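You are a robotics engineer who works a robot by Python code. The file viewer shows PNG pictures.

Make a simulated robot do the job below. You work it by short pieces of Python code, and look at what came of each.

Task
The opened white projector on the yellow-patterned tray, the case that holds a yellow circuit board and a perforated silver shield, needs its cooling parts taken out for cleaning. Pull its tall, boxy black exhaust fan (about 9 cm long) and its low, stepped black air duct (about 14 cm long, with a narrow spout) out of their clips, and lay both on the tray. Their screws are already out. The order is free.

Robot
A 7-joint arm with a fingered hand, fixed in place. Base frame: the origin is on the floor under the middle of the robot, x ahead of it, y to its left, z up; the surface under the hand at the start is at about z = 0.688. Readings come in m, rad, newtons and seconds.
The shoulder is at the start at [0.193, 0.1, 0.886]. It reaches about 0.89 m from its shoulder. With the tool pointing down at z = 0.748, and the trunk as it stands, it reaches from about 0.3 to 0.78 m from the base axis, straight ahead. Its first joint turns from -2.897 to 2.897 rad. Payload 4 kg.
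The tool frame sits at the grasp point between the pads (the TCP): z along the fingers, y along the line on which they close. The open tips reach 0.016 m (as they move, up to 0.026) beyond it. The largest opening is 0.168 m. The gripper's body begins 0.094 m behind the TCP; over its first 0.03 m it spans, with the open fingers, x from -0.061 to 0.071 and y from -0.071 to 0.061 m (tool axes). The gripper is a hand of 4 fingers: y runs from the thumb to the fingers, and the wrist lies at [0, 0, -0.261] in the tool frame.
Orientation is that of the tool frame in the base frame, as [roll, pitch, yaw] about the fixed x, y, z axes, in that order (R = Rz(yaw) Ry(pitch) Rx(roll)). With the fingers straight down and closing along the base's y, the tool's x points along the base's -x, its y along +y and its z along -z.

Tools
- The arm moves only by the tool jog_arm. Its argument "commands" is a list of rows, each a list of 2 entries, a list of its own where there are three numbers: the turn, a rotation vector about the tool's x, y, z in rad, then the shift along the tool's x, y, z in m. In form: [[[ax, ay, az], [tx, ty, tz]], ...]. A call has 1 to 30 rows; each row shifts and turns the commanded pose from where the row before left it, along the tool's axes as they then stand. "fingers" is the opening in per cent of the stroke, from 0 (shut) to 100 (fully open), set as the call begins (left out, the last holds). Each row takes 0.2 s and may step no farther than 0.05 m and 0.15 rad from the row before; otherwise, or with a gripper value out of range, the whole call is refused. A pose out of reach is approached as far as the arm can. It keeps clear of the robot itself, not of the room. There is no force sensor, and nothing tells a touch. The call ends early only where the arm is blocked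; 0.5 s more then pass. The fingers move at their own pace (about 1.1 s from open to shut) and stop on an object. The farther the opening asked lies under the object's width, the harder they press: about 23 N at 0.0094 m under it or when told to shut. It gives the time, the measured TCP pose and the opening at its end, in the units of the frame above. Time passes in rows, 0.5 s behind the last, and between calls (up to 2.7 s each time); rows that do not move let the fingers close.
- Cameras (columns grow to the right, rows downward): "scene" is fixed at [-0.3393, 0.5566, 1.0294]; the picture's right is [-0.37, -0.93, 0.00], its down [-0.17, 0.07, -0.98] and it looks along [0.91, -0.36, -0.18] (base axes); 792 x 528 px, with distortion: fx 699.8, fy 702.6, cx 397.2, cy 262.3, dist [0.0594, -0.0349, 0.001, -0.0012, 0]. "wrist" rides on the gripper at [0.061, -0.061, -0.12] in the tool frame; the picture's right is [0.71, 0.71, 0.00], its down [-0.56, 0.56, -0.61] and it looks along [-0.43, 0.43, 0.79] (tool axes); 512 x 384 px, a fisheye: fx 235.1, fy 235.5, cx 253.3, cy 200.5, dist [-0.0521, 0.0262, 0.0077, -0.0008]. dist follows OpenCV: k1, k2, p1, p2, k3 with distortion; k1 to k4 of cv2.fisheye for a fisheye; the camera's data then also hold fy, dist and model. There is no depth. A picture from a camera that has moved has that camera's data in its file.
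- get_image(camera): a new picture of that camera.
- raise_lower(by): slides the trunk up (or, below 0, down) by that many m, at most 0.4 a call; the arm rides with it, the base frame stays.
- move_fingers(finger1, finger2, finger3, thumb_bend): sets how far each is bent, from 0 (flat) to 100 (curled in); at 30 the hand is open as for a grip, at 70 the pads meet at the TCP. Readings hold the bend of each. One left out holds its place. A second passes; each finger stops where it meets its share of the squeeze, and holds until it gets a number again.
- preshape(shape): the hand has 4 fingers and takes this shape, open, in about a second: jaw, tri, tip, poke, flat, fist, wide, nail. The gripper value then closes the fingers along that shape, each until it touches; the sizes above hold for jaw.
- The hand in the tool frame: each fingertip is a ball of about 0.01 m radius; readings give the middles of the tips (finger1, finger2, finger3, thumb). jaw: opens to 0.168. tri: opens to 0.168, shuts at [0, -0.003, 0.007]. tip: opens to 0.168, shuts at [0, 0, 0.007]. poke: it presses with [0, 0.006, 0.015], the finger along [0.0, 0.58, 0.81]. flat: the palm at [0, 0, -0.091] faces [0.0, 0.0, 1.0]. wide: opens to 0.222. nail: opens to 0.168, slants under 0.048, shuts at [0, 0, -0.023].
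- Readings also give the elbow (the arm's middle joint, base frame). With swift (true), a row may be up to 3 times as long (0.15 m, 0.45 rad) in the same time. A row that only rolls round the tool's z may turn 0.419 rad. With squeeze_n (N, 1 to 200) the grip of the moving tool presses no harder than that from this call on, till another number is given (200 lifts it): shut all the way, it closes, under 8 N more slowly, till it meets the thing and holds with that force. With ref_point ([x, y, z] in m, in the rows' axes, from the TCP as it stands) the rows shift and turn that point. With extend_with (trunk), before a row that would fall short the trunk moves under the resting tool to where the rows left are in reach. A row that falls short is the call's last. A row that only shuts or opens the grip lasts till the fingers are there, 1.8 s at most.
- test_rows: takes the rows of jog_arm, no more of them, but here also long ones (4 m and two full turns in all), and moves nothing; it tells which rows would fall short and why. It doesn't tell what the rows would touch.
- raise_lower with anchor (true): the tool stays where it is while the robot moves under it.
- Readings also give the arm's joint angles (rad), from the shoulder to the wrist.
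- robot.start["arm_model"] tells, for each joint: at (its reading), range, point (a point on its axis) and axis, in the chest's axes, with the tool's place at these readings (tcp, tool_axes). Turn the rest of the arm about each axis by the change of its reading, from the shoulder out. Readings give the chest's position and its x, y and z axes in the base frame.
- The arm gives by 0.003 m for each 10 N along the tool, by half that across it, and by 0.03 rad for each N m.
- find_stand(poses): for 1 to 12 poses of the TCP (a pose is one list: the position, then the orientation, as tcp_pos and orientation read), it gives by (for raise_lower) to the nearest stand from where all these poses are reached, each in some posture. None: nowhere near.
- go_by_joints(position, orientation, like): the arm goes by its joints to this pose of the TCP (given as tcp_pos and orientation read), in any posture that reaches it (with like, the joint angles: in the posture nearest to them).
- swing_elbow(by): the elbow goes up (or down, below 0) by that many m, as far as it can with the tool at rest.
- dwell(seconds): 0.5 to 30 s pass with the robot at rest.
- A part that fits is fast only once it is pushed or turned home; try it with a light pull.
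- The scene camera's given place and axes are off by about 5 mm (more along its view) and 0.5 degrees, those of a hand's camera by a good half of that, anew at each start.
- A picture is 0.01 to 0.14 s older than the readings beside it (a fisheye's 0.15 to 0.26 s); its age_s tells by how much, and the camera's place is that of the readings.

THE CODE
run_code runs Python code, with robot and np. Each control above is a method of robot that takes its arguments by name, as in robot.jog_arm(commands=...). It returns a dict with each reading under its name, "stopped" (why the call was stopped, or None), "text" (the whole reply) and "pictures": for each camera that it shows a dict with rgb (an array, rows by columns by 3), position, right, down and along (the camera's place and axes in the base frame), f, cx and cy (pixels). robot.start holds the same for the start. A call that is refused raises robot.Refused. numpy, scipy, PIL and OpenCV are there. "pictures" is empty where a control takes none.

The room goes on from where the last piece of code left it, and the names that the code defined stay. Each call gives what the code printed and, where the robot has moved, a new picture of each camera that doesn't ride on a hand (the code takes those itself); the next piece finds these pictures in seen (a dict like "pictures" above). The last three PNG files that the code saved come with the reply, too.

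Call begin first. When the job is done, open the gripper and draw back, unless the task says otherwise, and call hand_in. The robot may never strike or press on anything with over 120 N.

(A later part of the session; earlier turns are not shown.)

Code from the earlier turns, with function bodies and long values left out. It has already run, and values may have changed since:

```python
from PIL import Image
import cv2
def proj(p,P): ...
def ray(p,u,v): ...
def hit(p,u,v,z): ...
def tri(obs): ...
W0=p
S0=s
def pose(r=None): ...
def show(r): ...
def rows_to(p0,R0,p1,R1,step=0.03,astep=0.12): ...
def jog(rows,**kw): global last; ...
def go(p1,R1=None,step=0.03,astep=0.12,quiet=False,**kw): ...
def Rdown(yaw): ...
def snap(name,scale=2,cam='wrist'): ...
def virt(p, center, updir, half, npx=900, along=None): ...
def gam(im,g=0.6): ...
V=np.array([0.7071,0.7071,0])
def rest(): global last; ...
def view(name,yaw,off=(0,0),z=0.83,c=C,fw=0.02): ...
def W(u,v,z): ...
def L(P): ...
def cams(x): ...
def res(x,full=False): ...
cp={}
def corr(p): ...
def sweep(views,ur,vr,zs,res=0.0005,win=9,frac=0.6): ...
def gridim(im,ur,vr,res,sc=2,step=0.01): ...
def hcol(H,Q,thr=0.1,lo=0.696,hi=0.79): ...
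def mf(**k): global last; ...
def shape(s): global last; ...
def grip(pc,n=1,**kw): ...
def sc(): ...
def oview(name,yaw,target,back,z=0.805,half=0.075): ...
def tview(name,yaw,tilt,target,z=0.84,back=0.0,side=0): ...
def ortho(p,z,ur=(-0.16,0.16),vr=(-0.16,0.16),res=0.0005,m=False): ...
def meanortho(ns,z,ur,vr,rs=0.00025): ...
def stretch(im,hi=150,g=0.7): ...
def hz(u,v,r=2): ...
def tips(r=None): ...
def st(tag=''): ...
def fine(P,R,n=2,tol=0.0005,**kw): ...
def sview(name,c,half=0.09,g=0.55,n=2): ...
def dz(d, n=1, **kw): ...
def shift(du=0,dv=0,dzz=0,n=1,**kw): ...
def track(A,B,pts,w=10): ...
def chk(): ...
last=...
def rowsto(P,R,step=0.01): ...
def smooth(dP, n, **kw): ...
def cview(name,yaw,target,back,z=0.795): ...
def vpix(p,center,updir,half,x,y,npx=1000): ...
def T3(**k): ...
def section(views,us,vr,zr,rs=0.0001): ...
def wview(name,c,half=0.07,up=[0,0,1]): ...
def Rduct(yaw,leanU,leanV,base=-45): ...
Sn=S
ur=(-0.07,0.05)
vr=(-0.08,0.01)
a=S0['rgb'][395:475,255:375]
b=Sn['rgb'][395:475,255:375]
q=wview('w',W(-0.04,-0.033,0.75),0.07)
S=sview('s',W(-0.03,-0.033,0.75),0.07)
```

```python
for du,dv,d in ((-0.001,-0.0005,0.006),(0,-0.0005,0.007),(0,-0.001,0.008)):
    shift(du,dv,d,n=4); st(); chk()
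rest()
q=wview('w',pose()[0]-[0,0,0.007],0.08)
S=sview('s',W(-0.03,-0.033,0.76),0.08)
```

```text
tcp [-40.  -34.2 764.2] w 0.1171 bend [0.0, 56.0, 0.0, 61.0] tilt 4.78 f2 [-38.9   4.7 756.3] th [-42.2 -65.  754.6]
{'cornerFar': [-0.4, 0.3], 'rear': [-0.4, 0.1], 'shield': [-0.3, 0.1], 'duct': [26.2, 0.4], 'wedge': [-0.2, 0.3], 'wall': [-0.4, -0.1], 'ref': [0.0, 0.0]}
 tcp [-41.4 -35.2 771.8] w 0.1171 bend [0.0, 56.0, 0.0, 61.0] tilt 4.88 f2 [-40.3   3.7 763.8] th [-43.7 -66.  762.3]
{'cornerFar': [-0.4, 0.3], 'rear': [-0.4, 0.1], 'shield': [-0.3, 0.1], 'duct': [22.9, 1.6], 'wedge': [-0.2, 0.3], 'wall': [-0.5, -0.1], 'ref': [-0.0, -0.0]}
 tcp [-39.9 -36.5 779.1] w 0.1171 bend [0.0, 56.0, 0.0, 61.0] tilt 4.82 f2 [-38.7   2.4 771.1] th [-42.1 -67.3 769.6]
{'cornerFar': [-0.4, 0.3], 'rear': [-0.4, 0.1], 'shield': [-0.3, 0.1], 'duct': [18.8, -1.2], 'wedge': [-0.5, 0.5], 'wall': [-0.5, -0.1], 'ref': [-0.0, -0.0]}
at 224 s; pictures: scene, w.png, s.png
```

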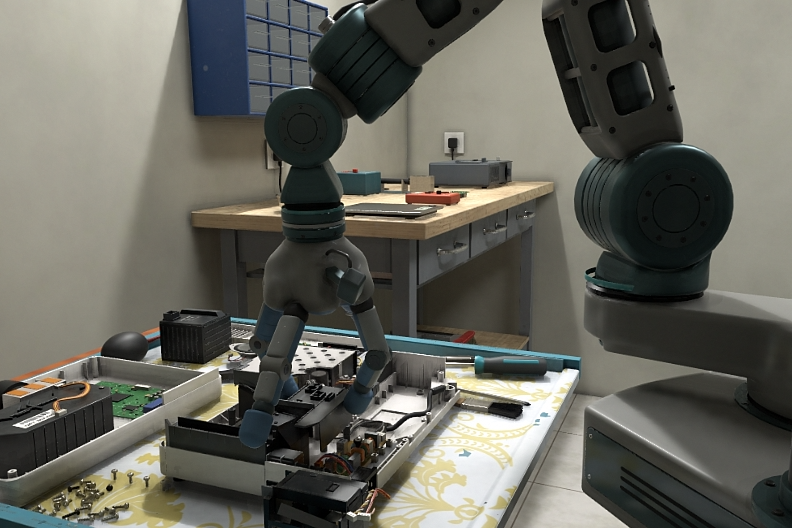

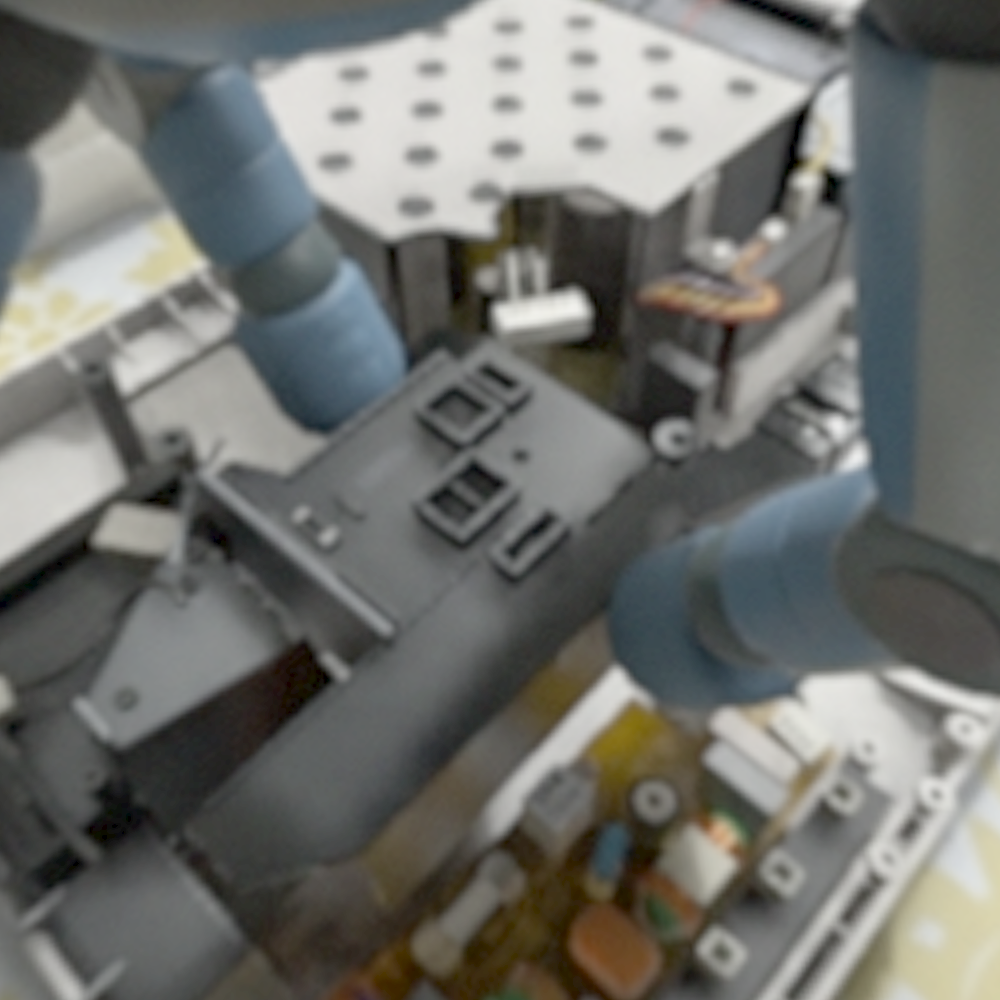

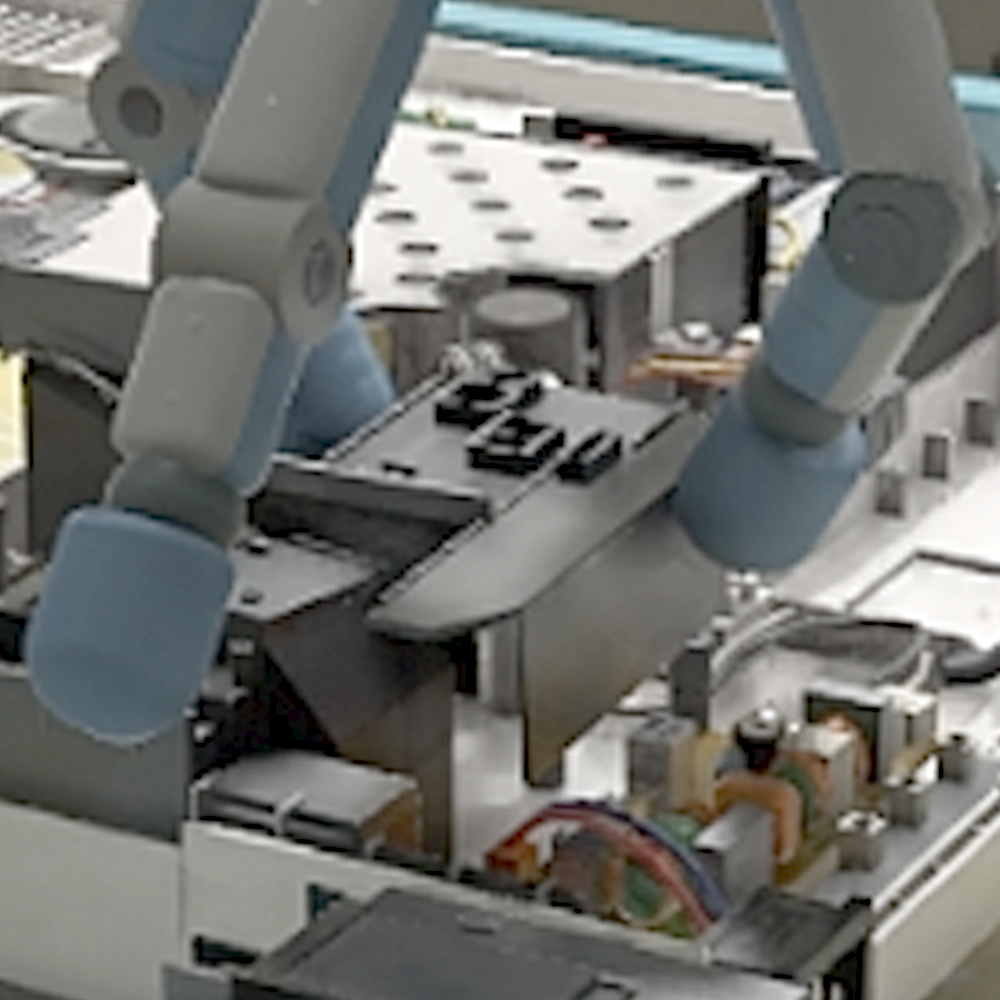

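```python
shift(0,-0.003,0.012,n=4); st()
smooth(V*-0.01+np.array([0,0,0.03]),8); rest(); st(); chk()
qd=wview('w',pose()[0]-[0,0,0.007],0.09)
S=sview('s',pose()[0]-[0,0,0.02],0.09)
p0,R0=pose()
r=robot.test_rows(commands=rows_to(p0,R0,W(-0.075,-0.168,0.82),R0,0.03)+[[[0,0,0],(R0.T@[0,0,-0.03]).tolist()]]*3); print(r['text'])
```

```text
tcp [-39.2 -39.2 791.3] w 0.1171 bend [0.0, 56.0, 0.0, 61.0] tilt 4.77 f2 [-3.800e+01 -2.000e-01  7.834e+02] th [-41.4 -69.9 781.7]
 tcp [-41.3 -49.9 821.4] w 0.1171 bend [0.0, 56.0, 0.0, 61.0] tilt 4.82 f2 [-40.2 -11.  813.4] th [-43.5 -80.7 811.9]
{'cornerFar': [-0.4, 0.3], 'rear': [-0.4, 0.1], 'shield': [-37.9, -16.2], 'duct': [6.7, 7.9], 'wedge': [-0.1, -0.0], 'wall': [-0.6, 0.1], 'ref': [-0.0, -0.0]}
every row is in reach
fingertips at the last pose, as now bent (base frame): [[0.16, 0.344, 0.735], [0.281, 0.287, 0.723], [0.345, 0.174, 0.756], [0.233, 0.235, 0.721]]
at 227 s; pictures: scene, w.png, s.png
```

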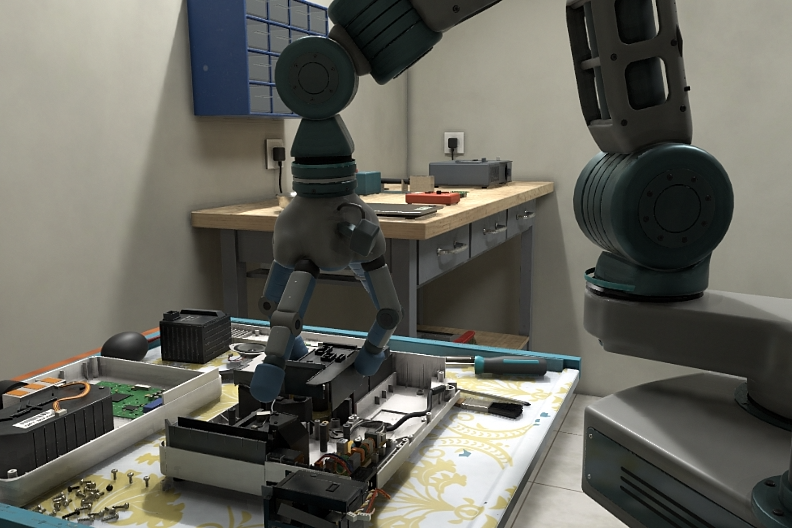

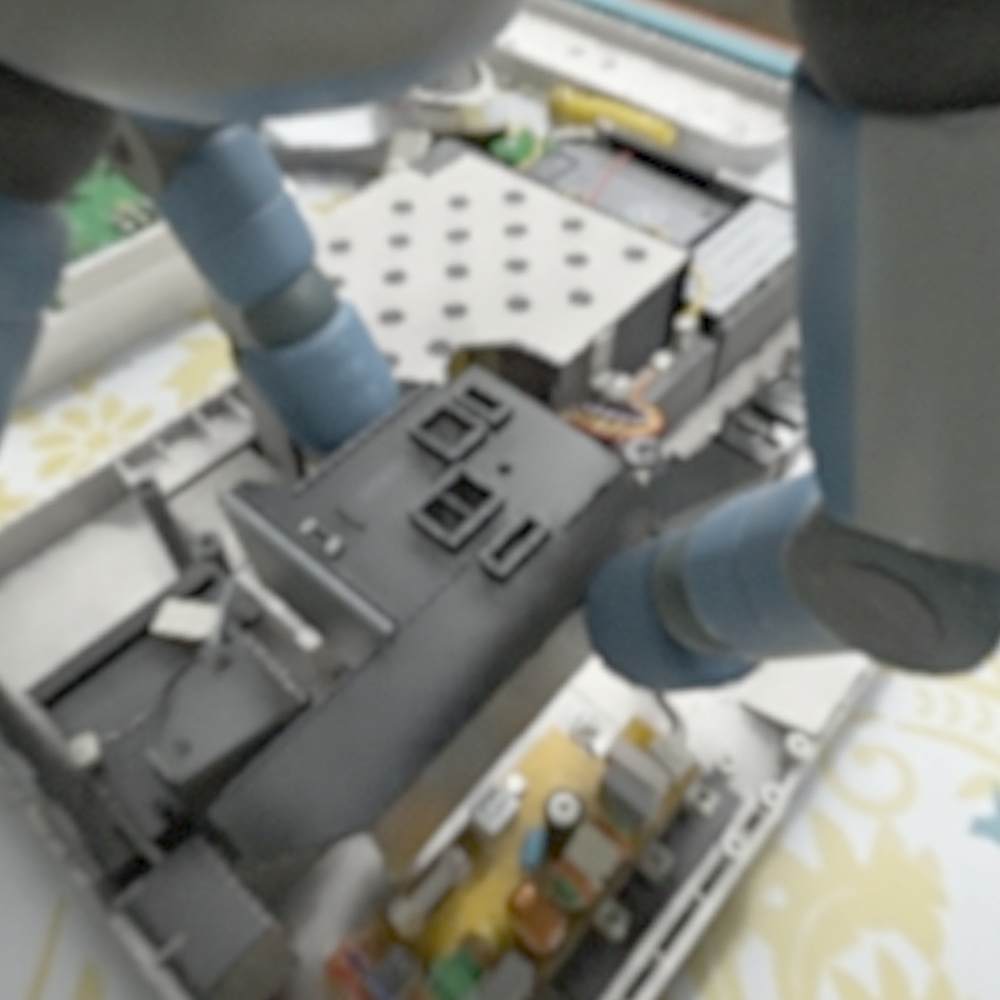

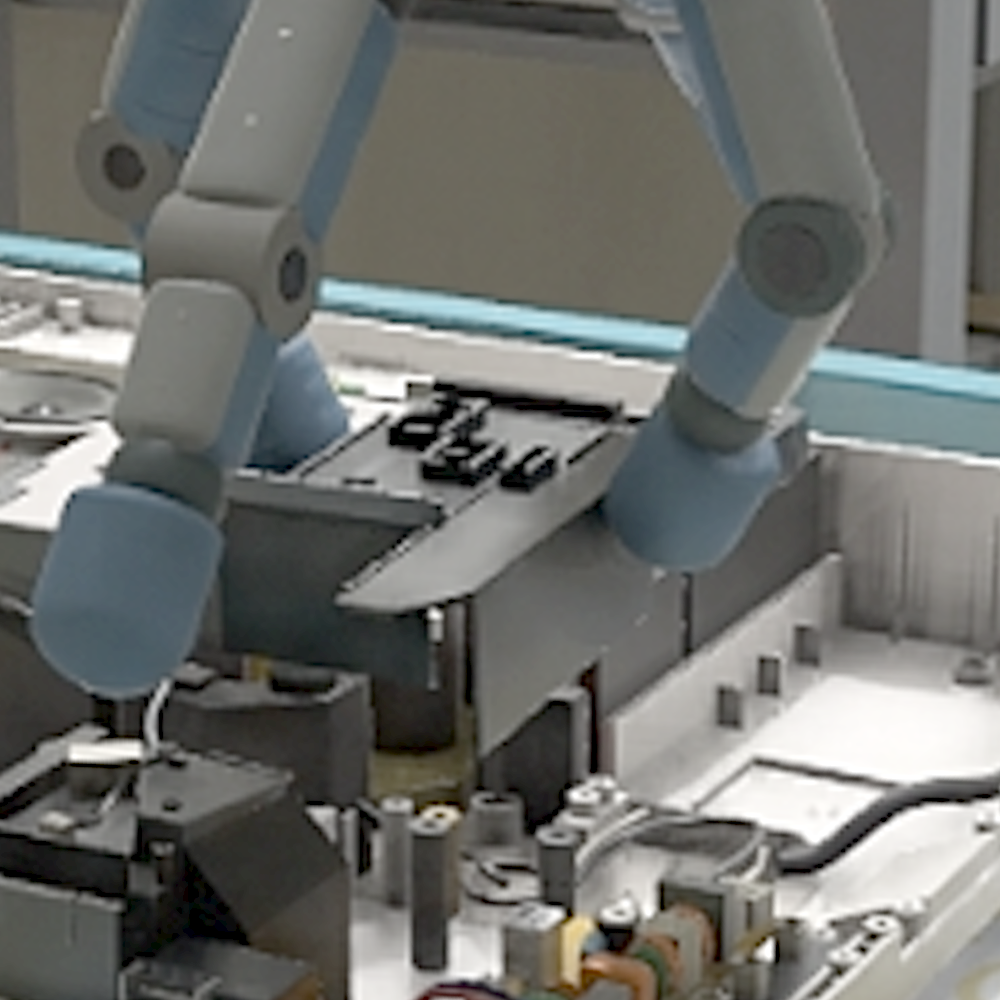

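```python
p0,R0=pose()
r=robot.test_rows(commands=rows_to(p0,R0,W(-0.088,-0.173,0.81),R0,0.03)+[[[0,0,0],(R0.T@[0,0,-0.028]).tolist()]]*3); print(r['text'])
smooth(W(-0.088,-0.173,0.805)-p0,18); st(); print(last['joint angles'])
smooth([0,0,-0.04],10); rest(); st(); print((tips()*1000).round(1))
q=corr(snap('w'))
S=sview('s',pose()[0]-[0,0,0.02],0.11)
```

```text
every row is in reach
fingertips at the last pose, as now bent (base frame): [[0.166, 0.332, 0.731], [0.286, 0.274, 0.719], [0.351, 0.162, 0.752], [0.239, 0.223, 0.717]]
 tcp [ -86.9 -172.2  806. ] w 0.1171 bend [0.0, 56.0, 0.0, 61.0] tilt 4.88 f2 [ -85.7 -133.3  798. ] th [ -89.2 -203.   796.5]
[-0.271, -1.237, -0.211, 2.517, 0.108, 0.88, 0.595]
 tcp [ -87.9 -172.3  765.1] w 0.1171 bend [0.0, 56.0, 0.0, 61.0] tilt 4.71 f2 [ -86.7 -133.4  757.1] th [ -90.1 -203.1  755.6]
[[  39.  -178.3  770.3]
 [ -86.7 -133.4  757.1]
 [-212.1 -167.6  790.3]
 [ -90.1 -203.1  755.6]]
at 234 s; pictures: scene, w.png, s.png
```

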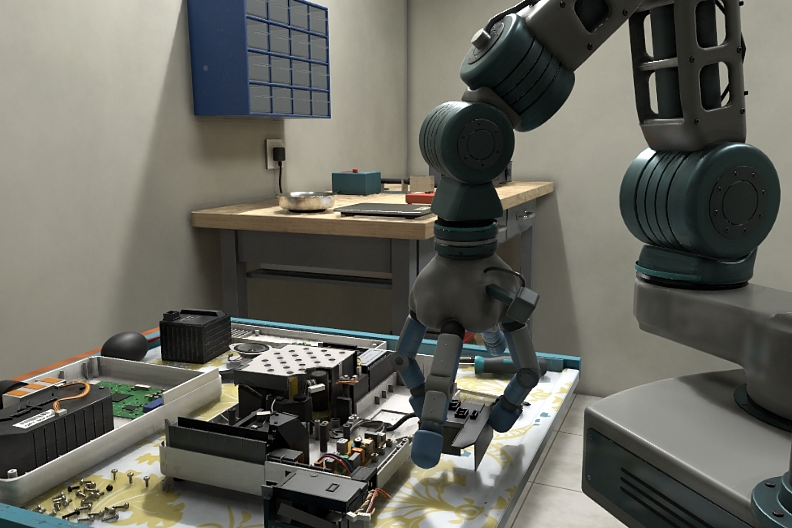

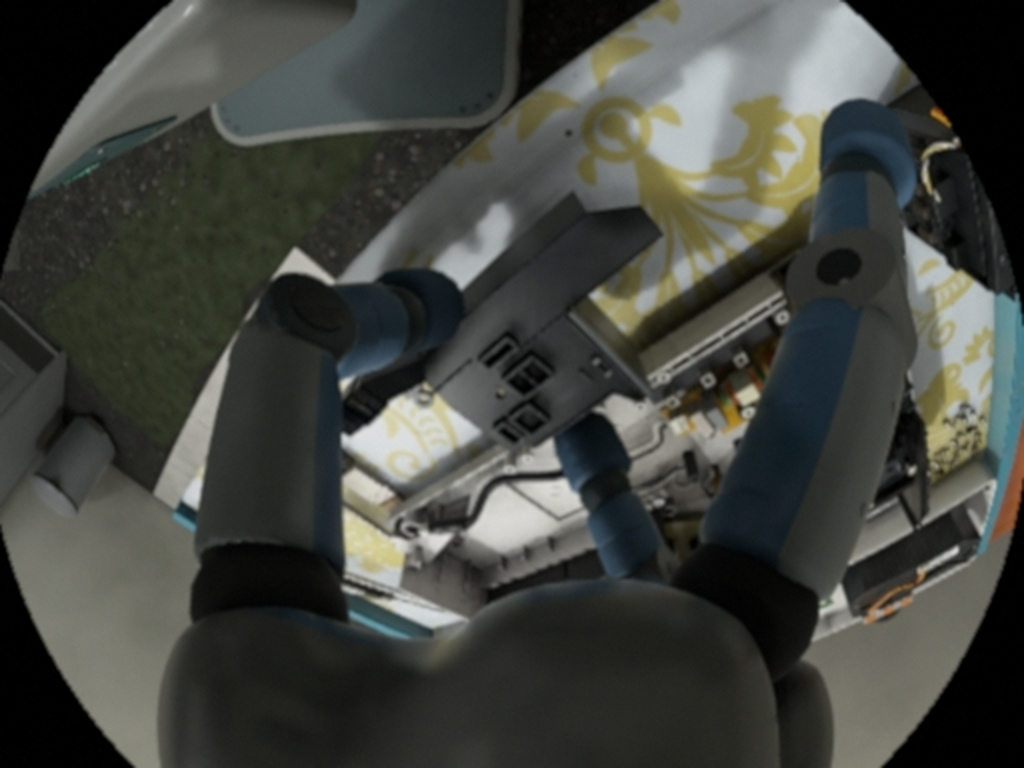

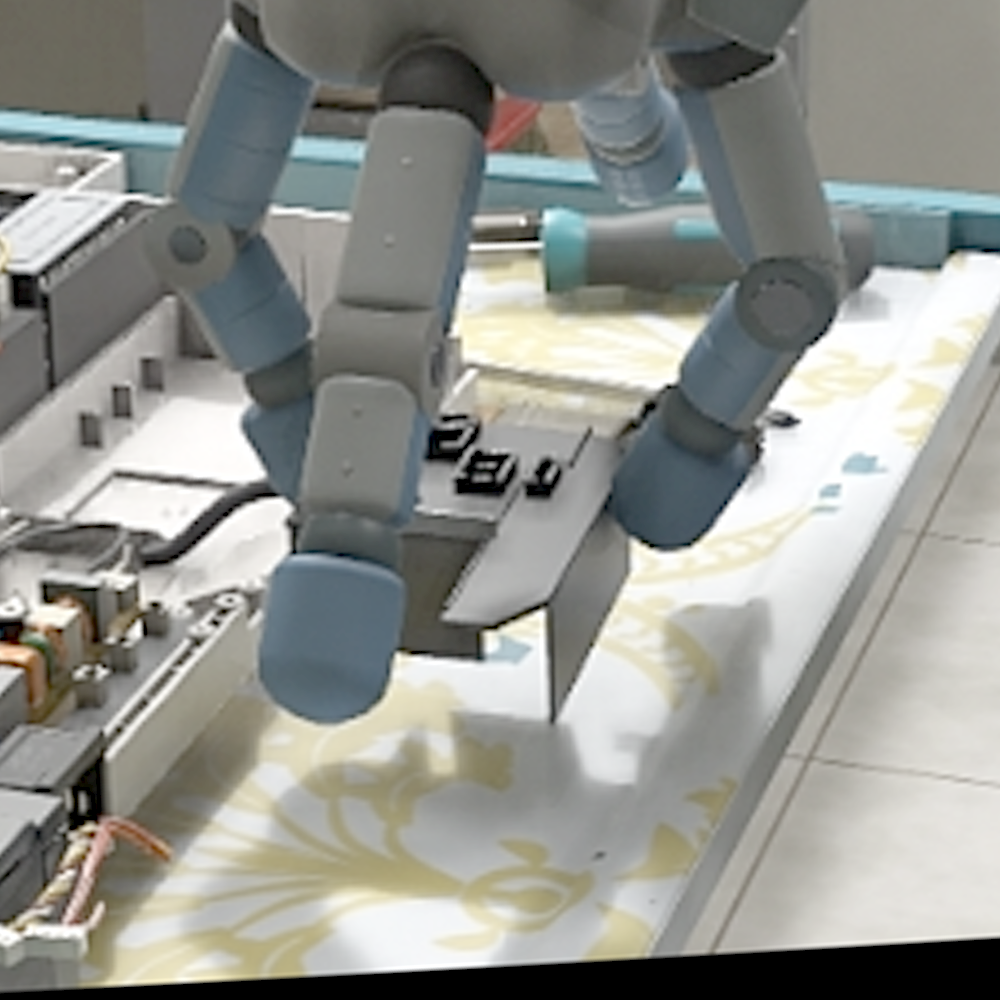

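```python
smooth([0,0,-0.022],8); rest(); st()
zc=pose()[0][2]
for i in range(11):
    dz(-0.0015); zc-=0.0015; st(round(zc*1000,1))
    if pose()[0][2]-zc>0.0019: break
rest(); st()
q=wview('w',pose()[0]-[0,0,0.012],0.1)
S=sview('s',pose()[0]-[0,0,0.02],0.09)
```

```text
tcp [ -86.1 -172.5  742.3] w 0.1171 bend [0.0, 56.0, 0.0, 61.0] tilt 4.82 f2 [ -85.  -133.6  734.3] th [ -88.2 -204.   734.3]
740.8 tcp [ -86.5 -171.8  742.5] w 0.1171 bend [0.0, 56.0, 0.0, 61.0] tilt 4.82 f2 [ -85.4 -132.9  734.5] th [ -88.6 -203.3  734.5]
739.3 tcp [ -86.7 -173.1  739.3] w 0.1171 bend [0.0, 56.0, 0.0, 61.0] tilt 4.78 f2 [ -85.5 -134.2  731.4] th [ -88.7 -204.6  731.2]
737.8 tcp [ -87.6 -172.6  739.1] w 0.1171 bend [0.0, 56.0, 0.0, 61.0] tilt 4.88 f2 [ -86.4 -133.7  731.1] th [ -89.7 -204.1  731.1]
736.3 tcp [ -86.3 -172.5  737.1] w 0.1171 bend [0.0, 56.0, 0.0, 61.0] tilt 4.82 f2 [ -85.1 -133.6  729.1] th [ -88.3 -204.   729.1]
734.8 tcp [ -87.8 -172.3  735.6] w 0.1171 bend [0.0, 56.0, 0.0, 61.0] tilt 4.71 f2 [ -86.6 -133.4  727.6] th [ -89.8 -203.8  727.6]
733.3 tcp [ -87.  -172.9  736.2] w 0.117 bend [0.0, 56.0, 0.0, 61.0] tilt 4.71 f2 [ -85.9 -134.   728.2] th [ -89.1 -204.4  728.2]
 tcp [ -87.  -172.9  736.3] w 0.117 bend [0.0, 56.0, 0.0, 61.0] tilt 4.71 f2 [ -85.9 -134.   728.3] th [ -89.1 -204.4  728.3]
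at 240 s; pictures: scene, w.png, s.png
```

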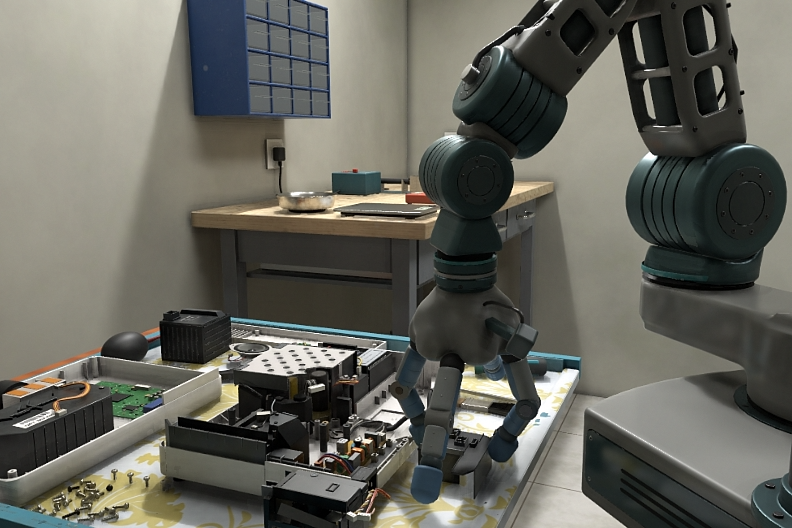

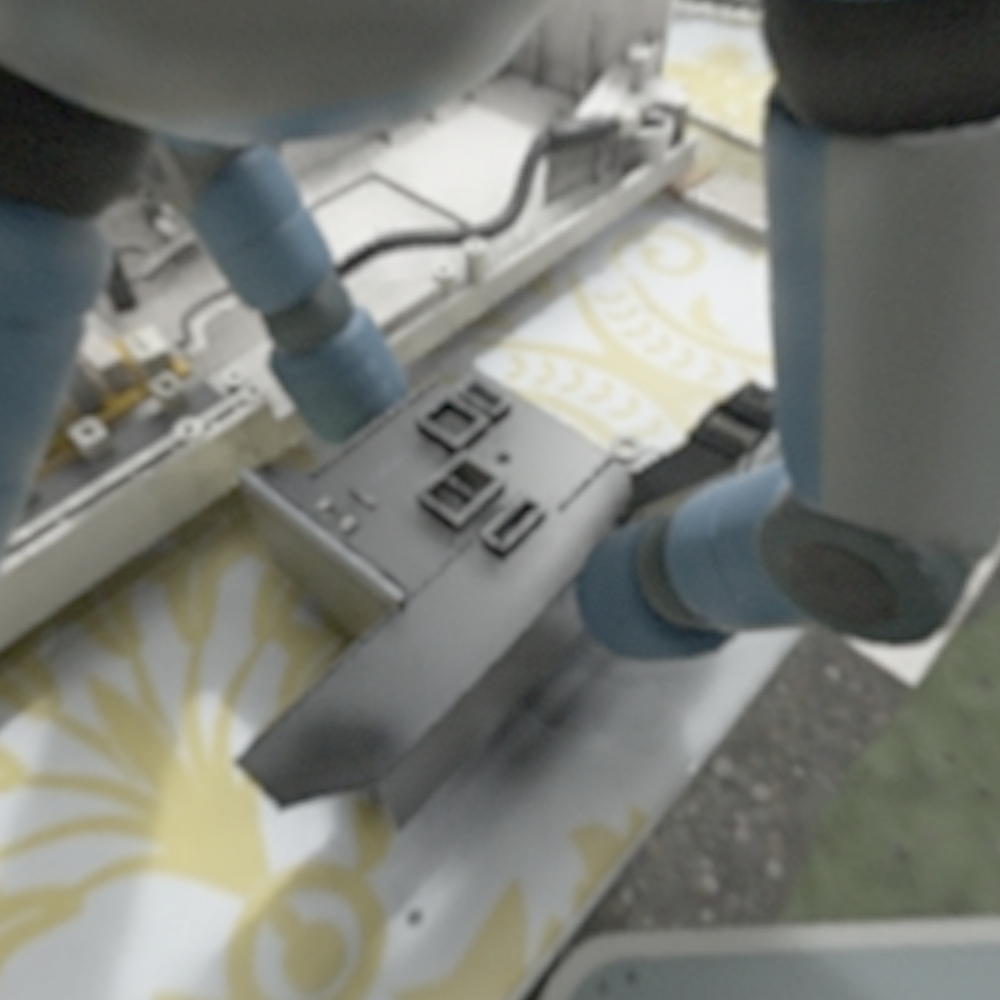

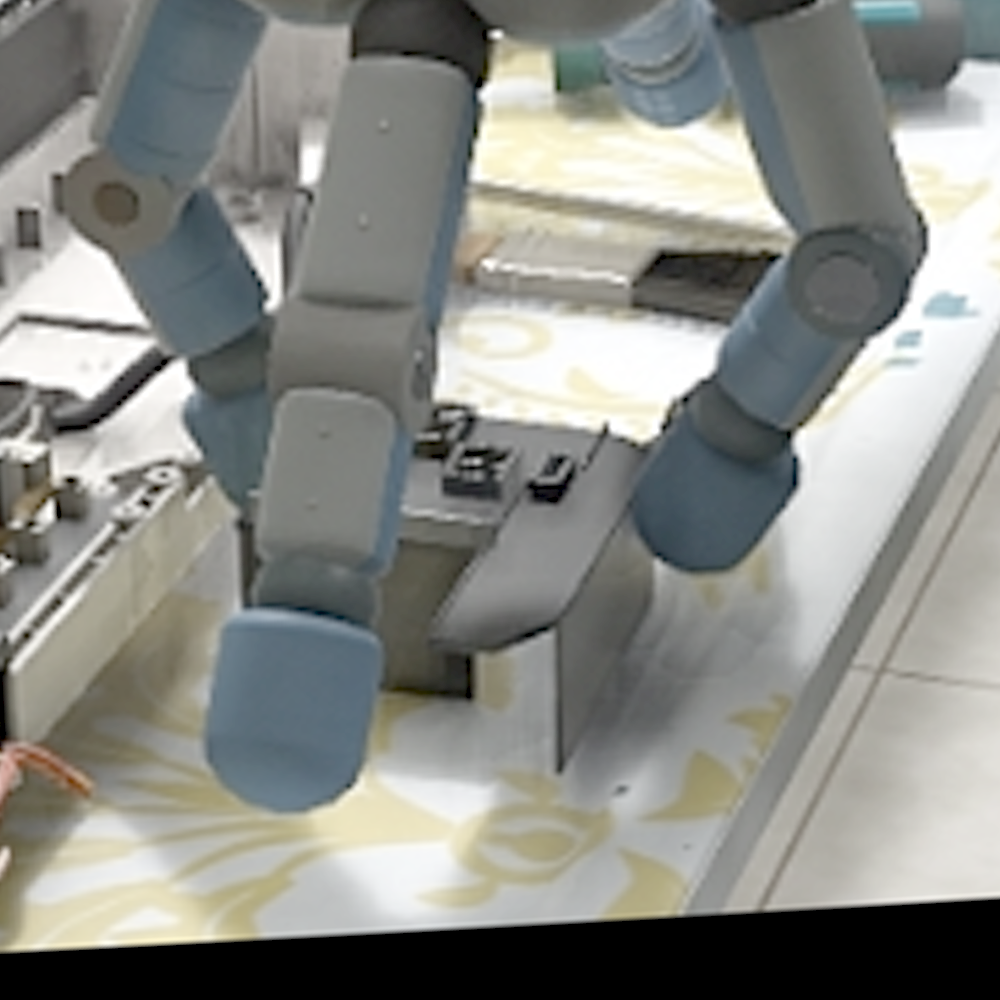

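```python
dz(0.002); st()
mf(finger2=54.3,thumb_bend=56.5); rest(); st()
S=sview('s0',pose()[0]-[0,0,0.02],0.09)
smooth([0,0,0.02],6); st()
smooth(V*0.02+np.array([0,0,0.08]),8); rest(); st()
q=wview('w',W(-0.088,-0.17,0.72),0.11)
S=sview('s',W(-0.088,-0.17,0.72),0.1)
```

```text
tcp [ -86.  -173.4  735.7] w 0.117 bend [0.0, 56.0, 0.0, 61.0] tilt 4.59 f2 [ -84.8 -134.4  727.7] th [ -88.  -204.9  727.6]
[0.0, 54.0, 0.0, 56.0] [[0.1262, -0.0003, -0.0156], [0.0008, 0.0424, 0.0067], [-0.1259, -0.0006, -0.0149], [-0.0001, -0.0401, 0.0073]] 0.1193 None
 tcp [ -86.  -173.4  735.9] w 0.1191 bend [0.0, 54.0, 0.0, 56.0] tilt 4.71 f2 [ -83.9 -131.   729.4] th [ -88.6 -212.1  728.6]
 tcp [ -87.7 -172.8  756.8] w 0.1191 bend [0.0, 54.0, 0.0, 56.0] tilt 4.59 f2 [ -85.5 -130.4  750.3] th [ -90.3 -211.5  749.5]
 tcp [ -87.3 -153.   835.5] w 0.1191 bend [0.0, 54.0, 0.0, 56.0] tilt 4.71 f2 [ -85.1 -110.6  829. ] th [ -89.9 -191.7  828.2]
at 246 s; pictures: scene, s0.png, w.png, s.png
```

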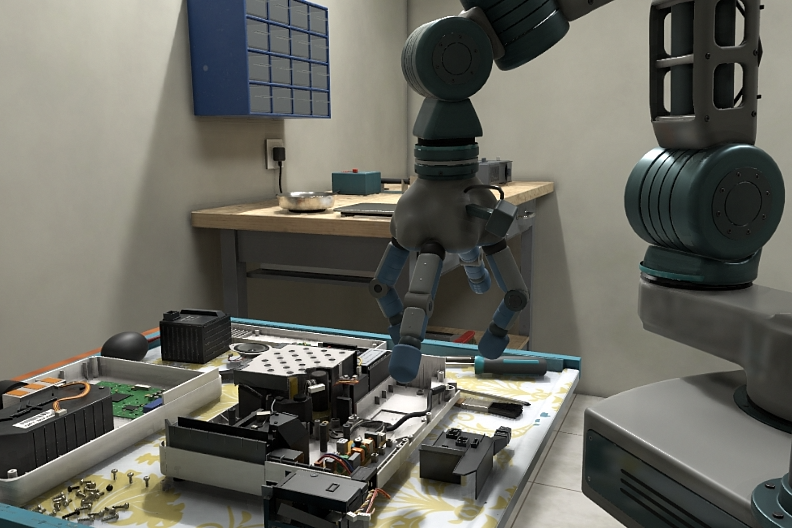

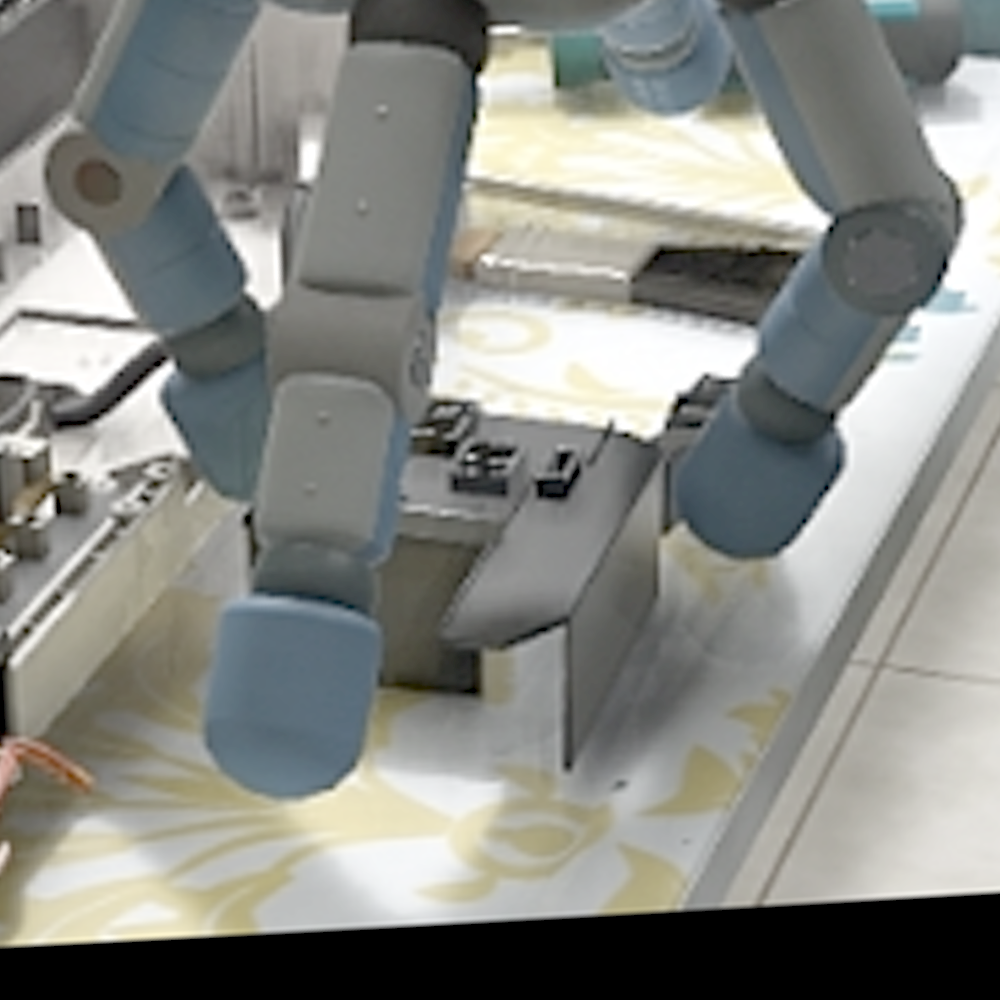

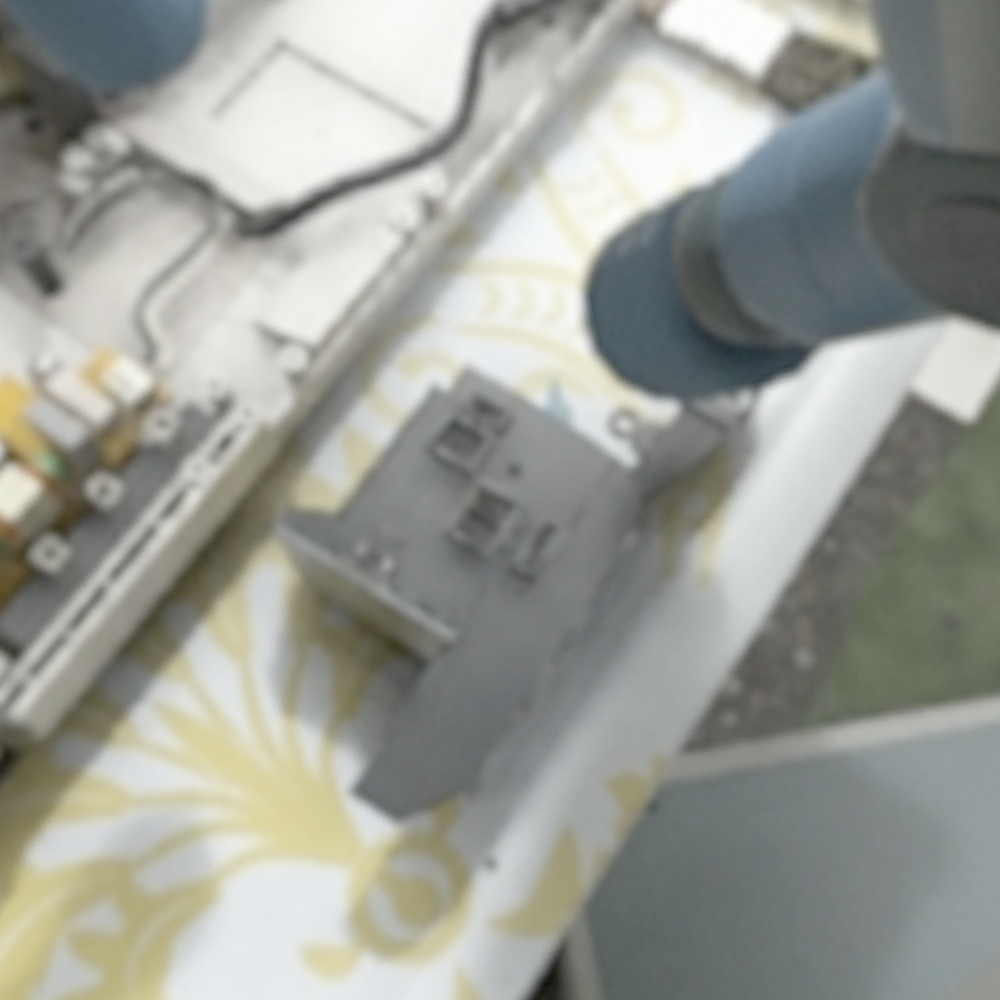

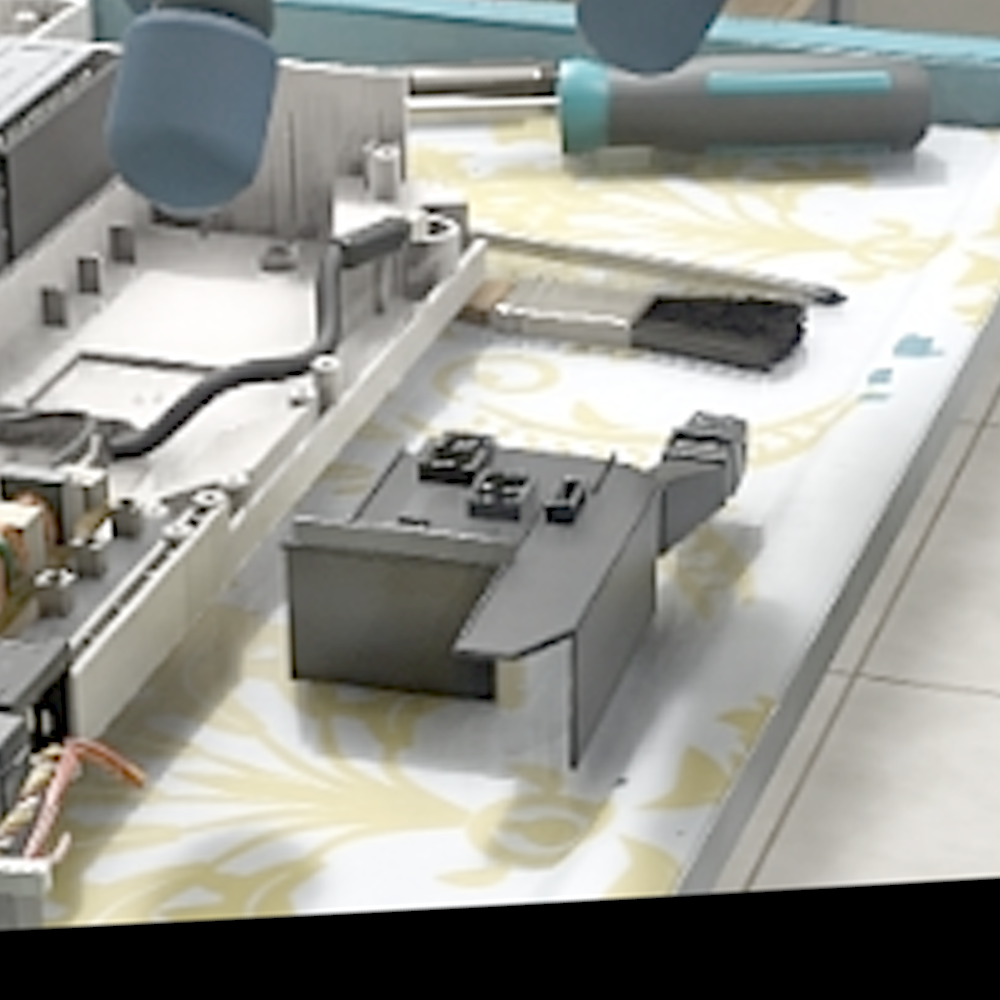

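```python
go(W(-0.05,-0.08,0.92),Rdown(-30)); shape('jaw'); grip(100)
go(W(0.0,-0.11,0.93),Rdown(0)); rest()
q=corr(snap('w'))
go([0.3753,0.371,0.9801],Rdown(0)); fine(np.array([0.3753,0.371,0.9801]),Rdown(0),3); last=robot.dwell(seconds=3)
p=snap('w2',0)
Image.fromarray(np.hstack([W0['rgb'][:300,40:430],p['rgb'][:300,40:430]])).resize((1950,750),Image.LANCZOS).save('cmpw.png')
S=sc()
d=np.abs(cv2.GaussianBlur(S['rgb'],(0,0),1).astype(int)-cv2.GaussianBlur(S0['rgb'],(0,0),1).astype(int)).max(2)
D=np.repeat(np.clip(d*4,0,255).astype(np.uint8)[...,None],3,2)
Image.fromarray(np.vstack([S['rgb'][290:,:600],D[290:,:600]])).resize((1500,1190),Image.LANCZOS).save('cmp.png')
print(track(S0['rgb'],S['rgb'],dict(cornerFar=(165,470),rear=(440,378),shield=(330,358),screws=(80,495),standing=(130,475),brush=(505,409),driver=(480,365),lamp=(195,330),lid=(60,395)),7))
```

```text
t 247.1 pos [0.2991, 0.3373, 0.9208] ori [3.14, -0.002, 2.617] w 0.1191 bend [0.0, 54.0, 0.0, 56.0] stopped None
jaw [29.0, 31.0, 29.0, 31.0] [[0.0946, -0.0006, 0.006], [0.0003, 0.0915, 0.0074], [-0.0953, -0.0001, 0.006], [-0.0001, -0.0922, 0.0065]] 0.1662 None
100 [30.0, 30.0, 30.0, 29.0] [[0.0943, 0.0005, 0.0073], [0.0001, 0.0927, 0.0063], [-0.0944, 0.0001, 0.0062], [-0.0001, -0.0939, 0.0054]] 0.1672 [0.299, 0.3374, 0.9204]
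t 249.9 pos [0.2405, 0.3528, 0.9285] ori [3.142, 0.002, 3.142] w 0.1672 bend [30.0, 30.0, 30.0, 29.0] stopped None
t 252.0 pos [0.3766, 0.3719, 0.9788] ori [3.137, 0.002, -3.141] w 0.1672 bend [30.0, 30.0, 30.0, 29.0] stopped None
fine tcp [-80.8  -3.7 979.8] w 0.1672 bend [30.0, 30.0, 30.0, 29.0] tilt 0.21 f2 [-15.2  61.7 973.2] th [-147.3  -70.1  974.7]
{'cornerFar': [-0.4000000059604645, 0.30000001192092896], 'rear': [-0.4000000059604645, 0.10000000149011612], 'shield': [-0.30000001192092896, 0.10000000149011612], 'screws': [0.0, -0.0], 'standing': [0.0, 0.10000000149011612], 'brush': [-0.0, -0.0], 'driver': [-0.0, -0.0], 'lamp': [-0.0, 0.0], 'lid': [-0.0, -0.0]}
at 256 s; pictures: scene, w.png, cmpw.png, cmp.png
```

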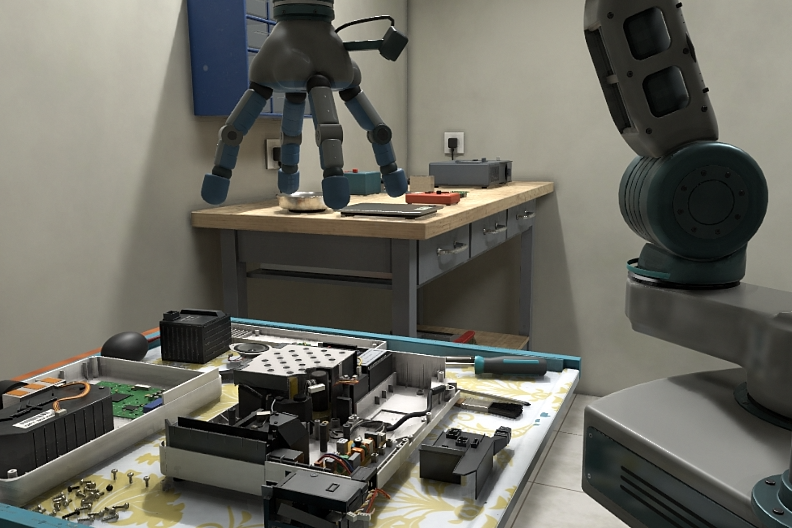

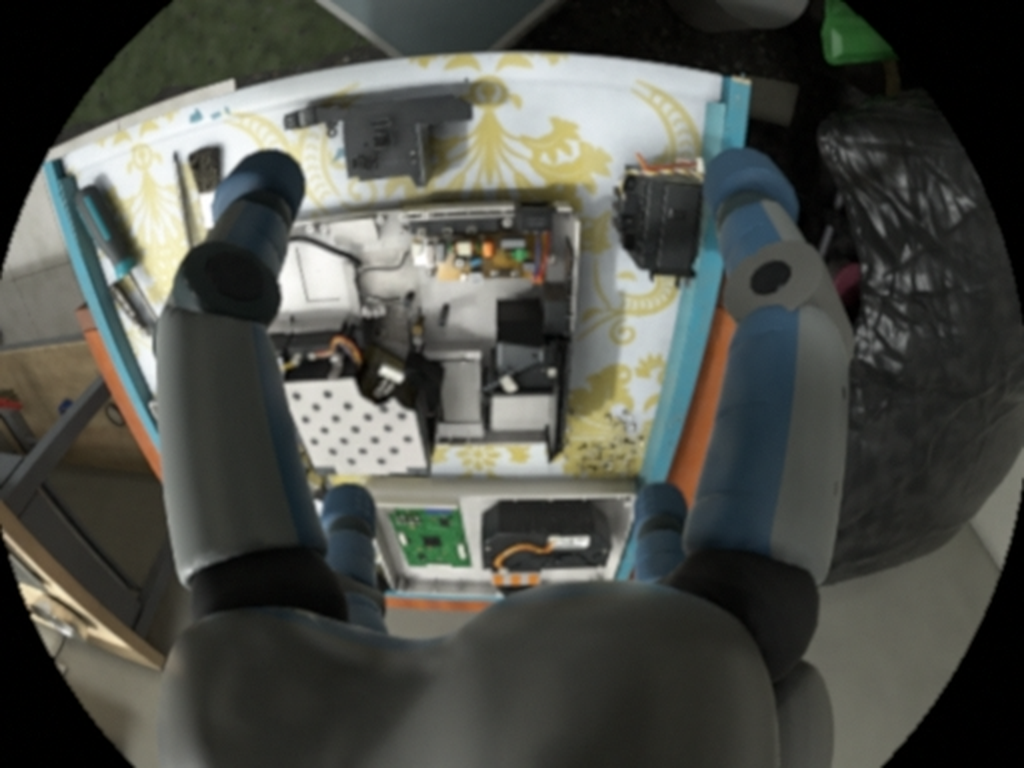

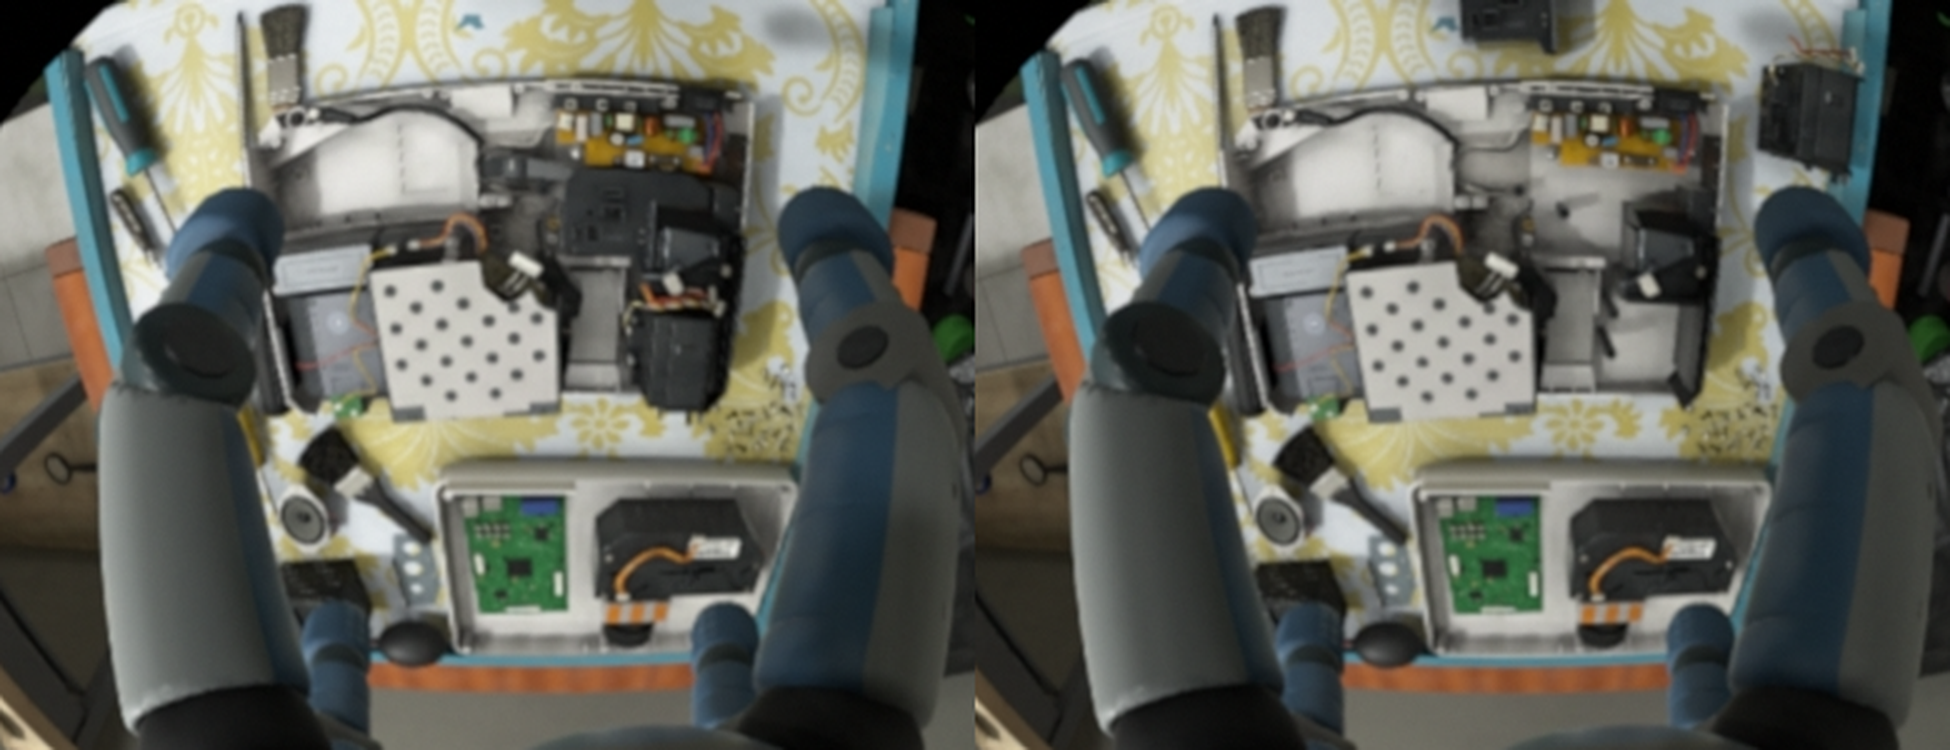

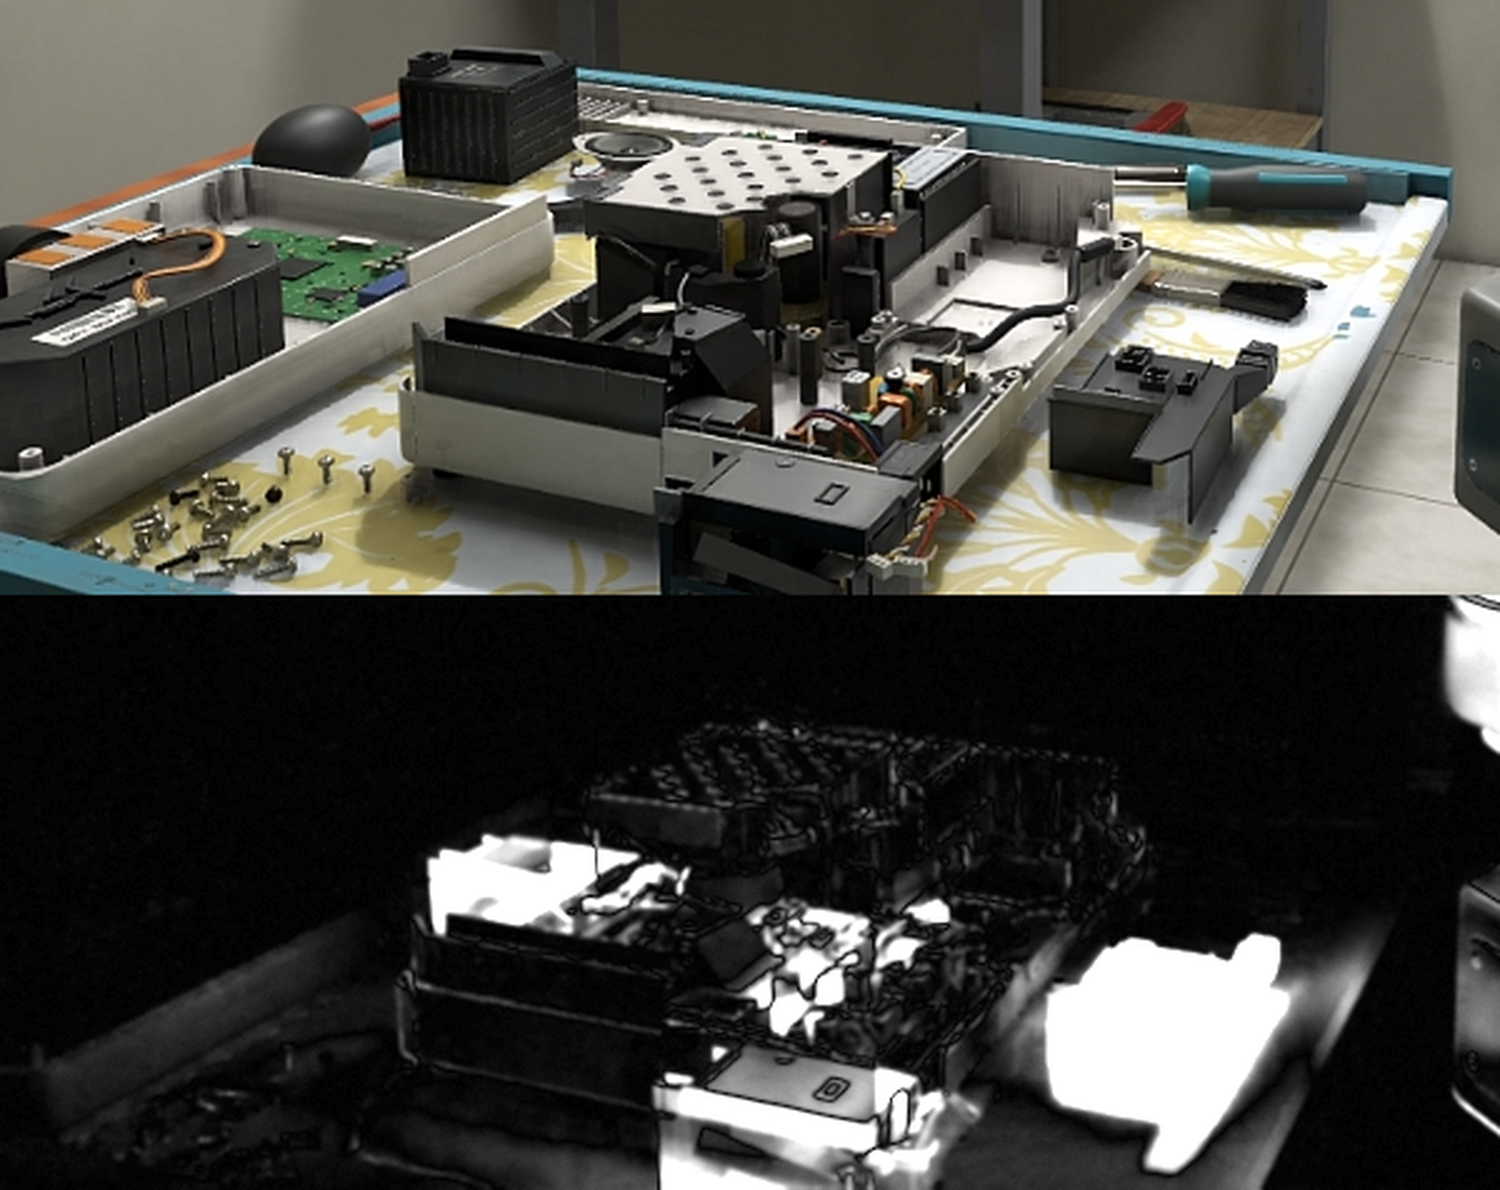

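Request:
hand_in()

```text
Handed in.
```

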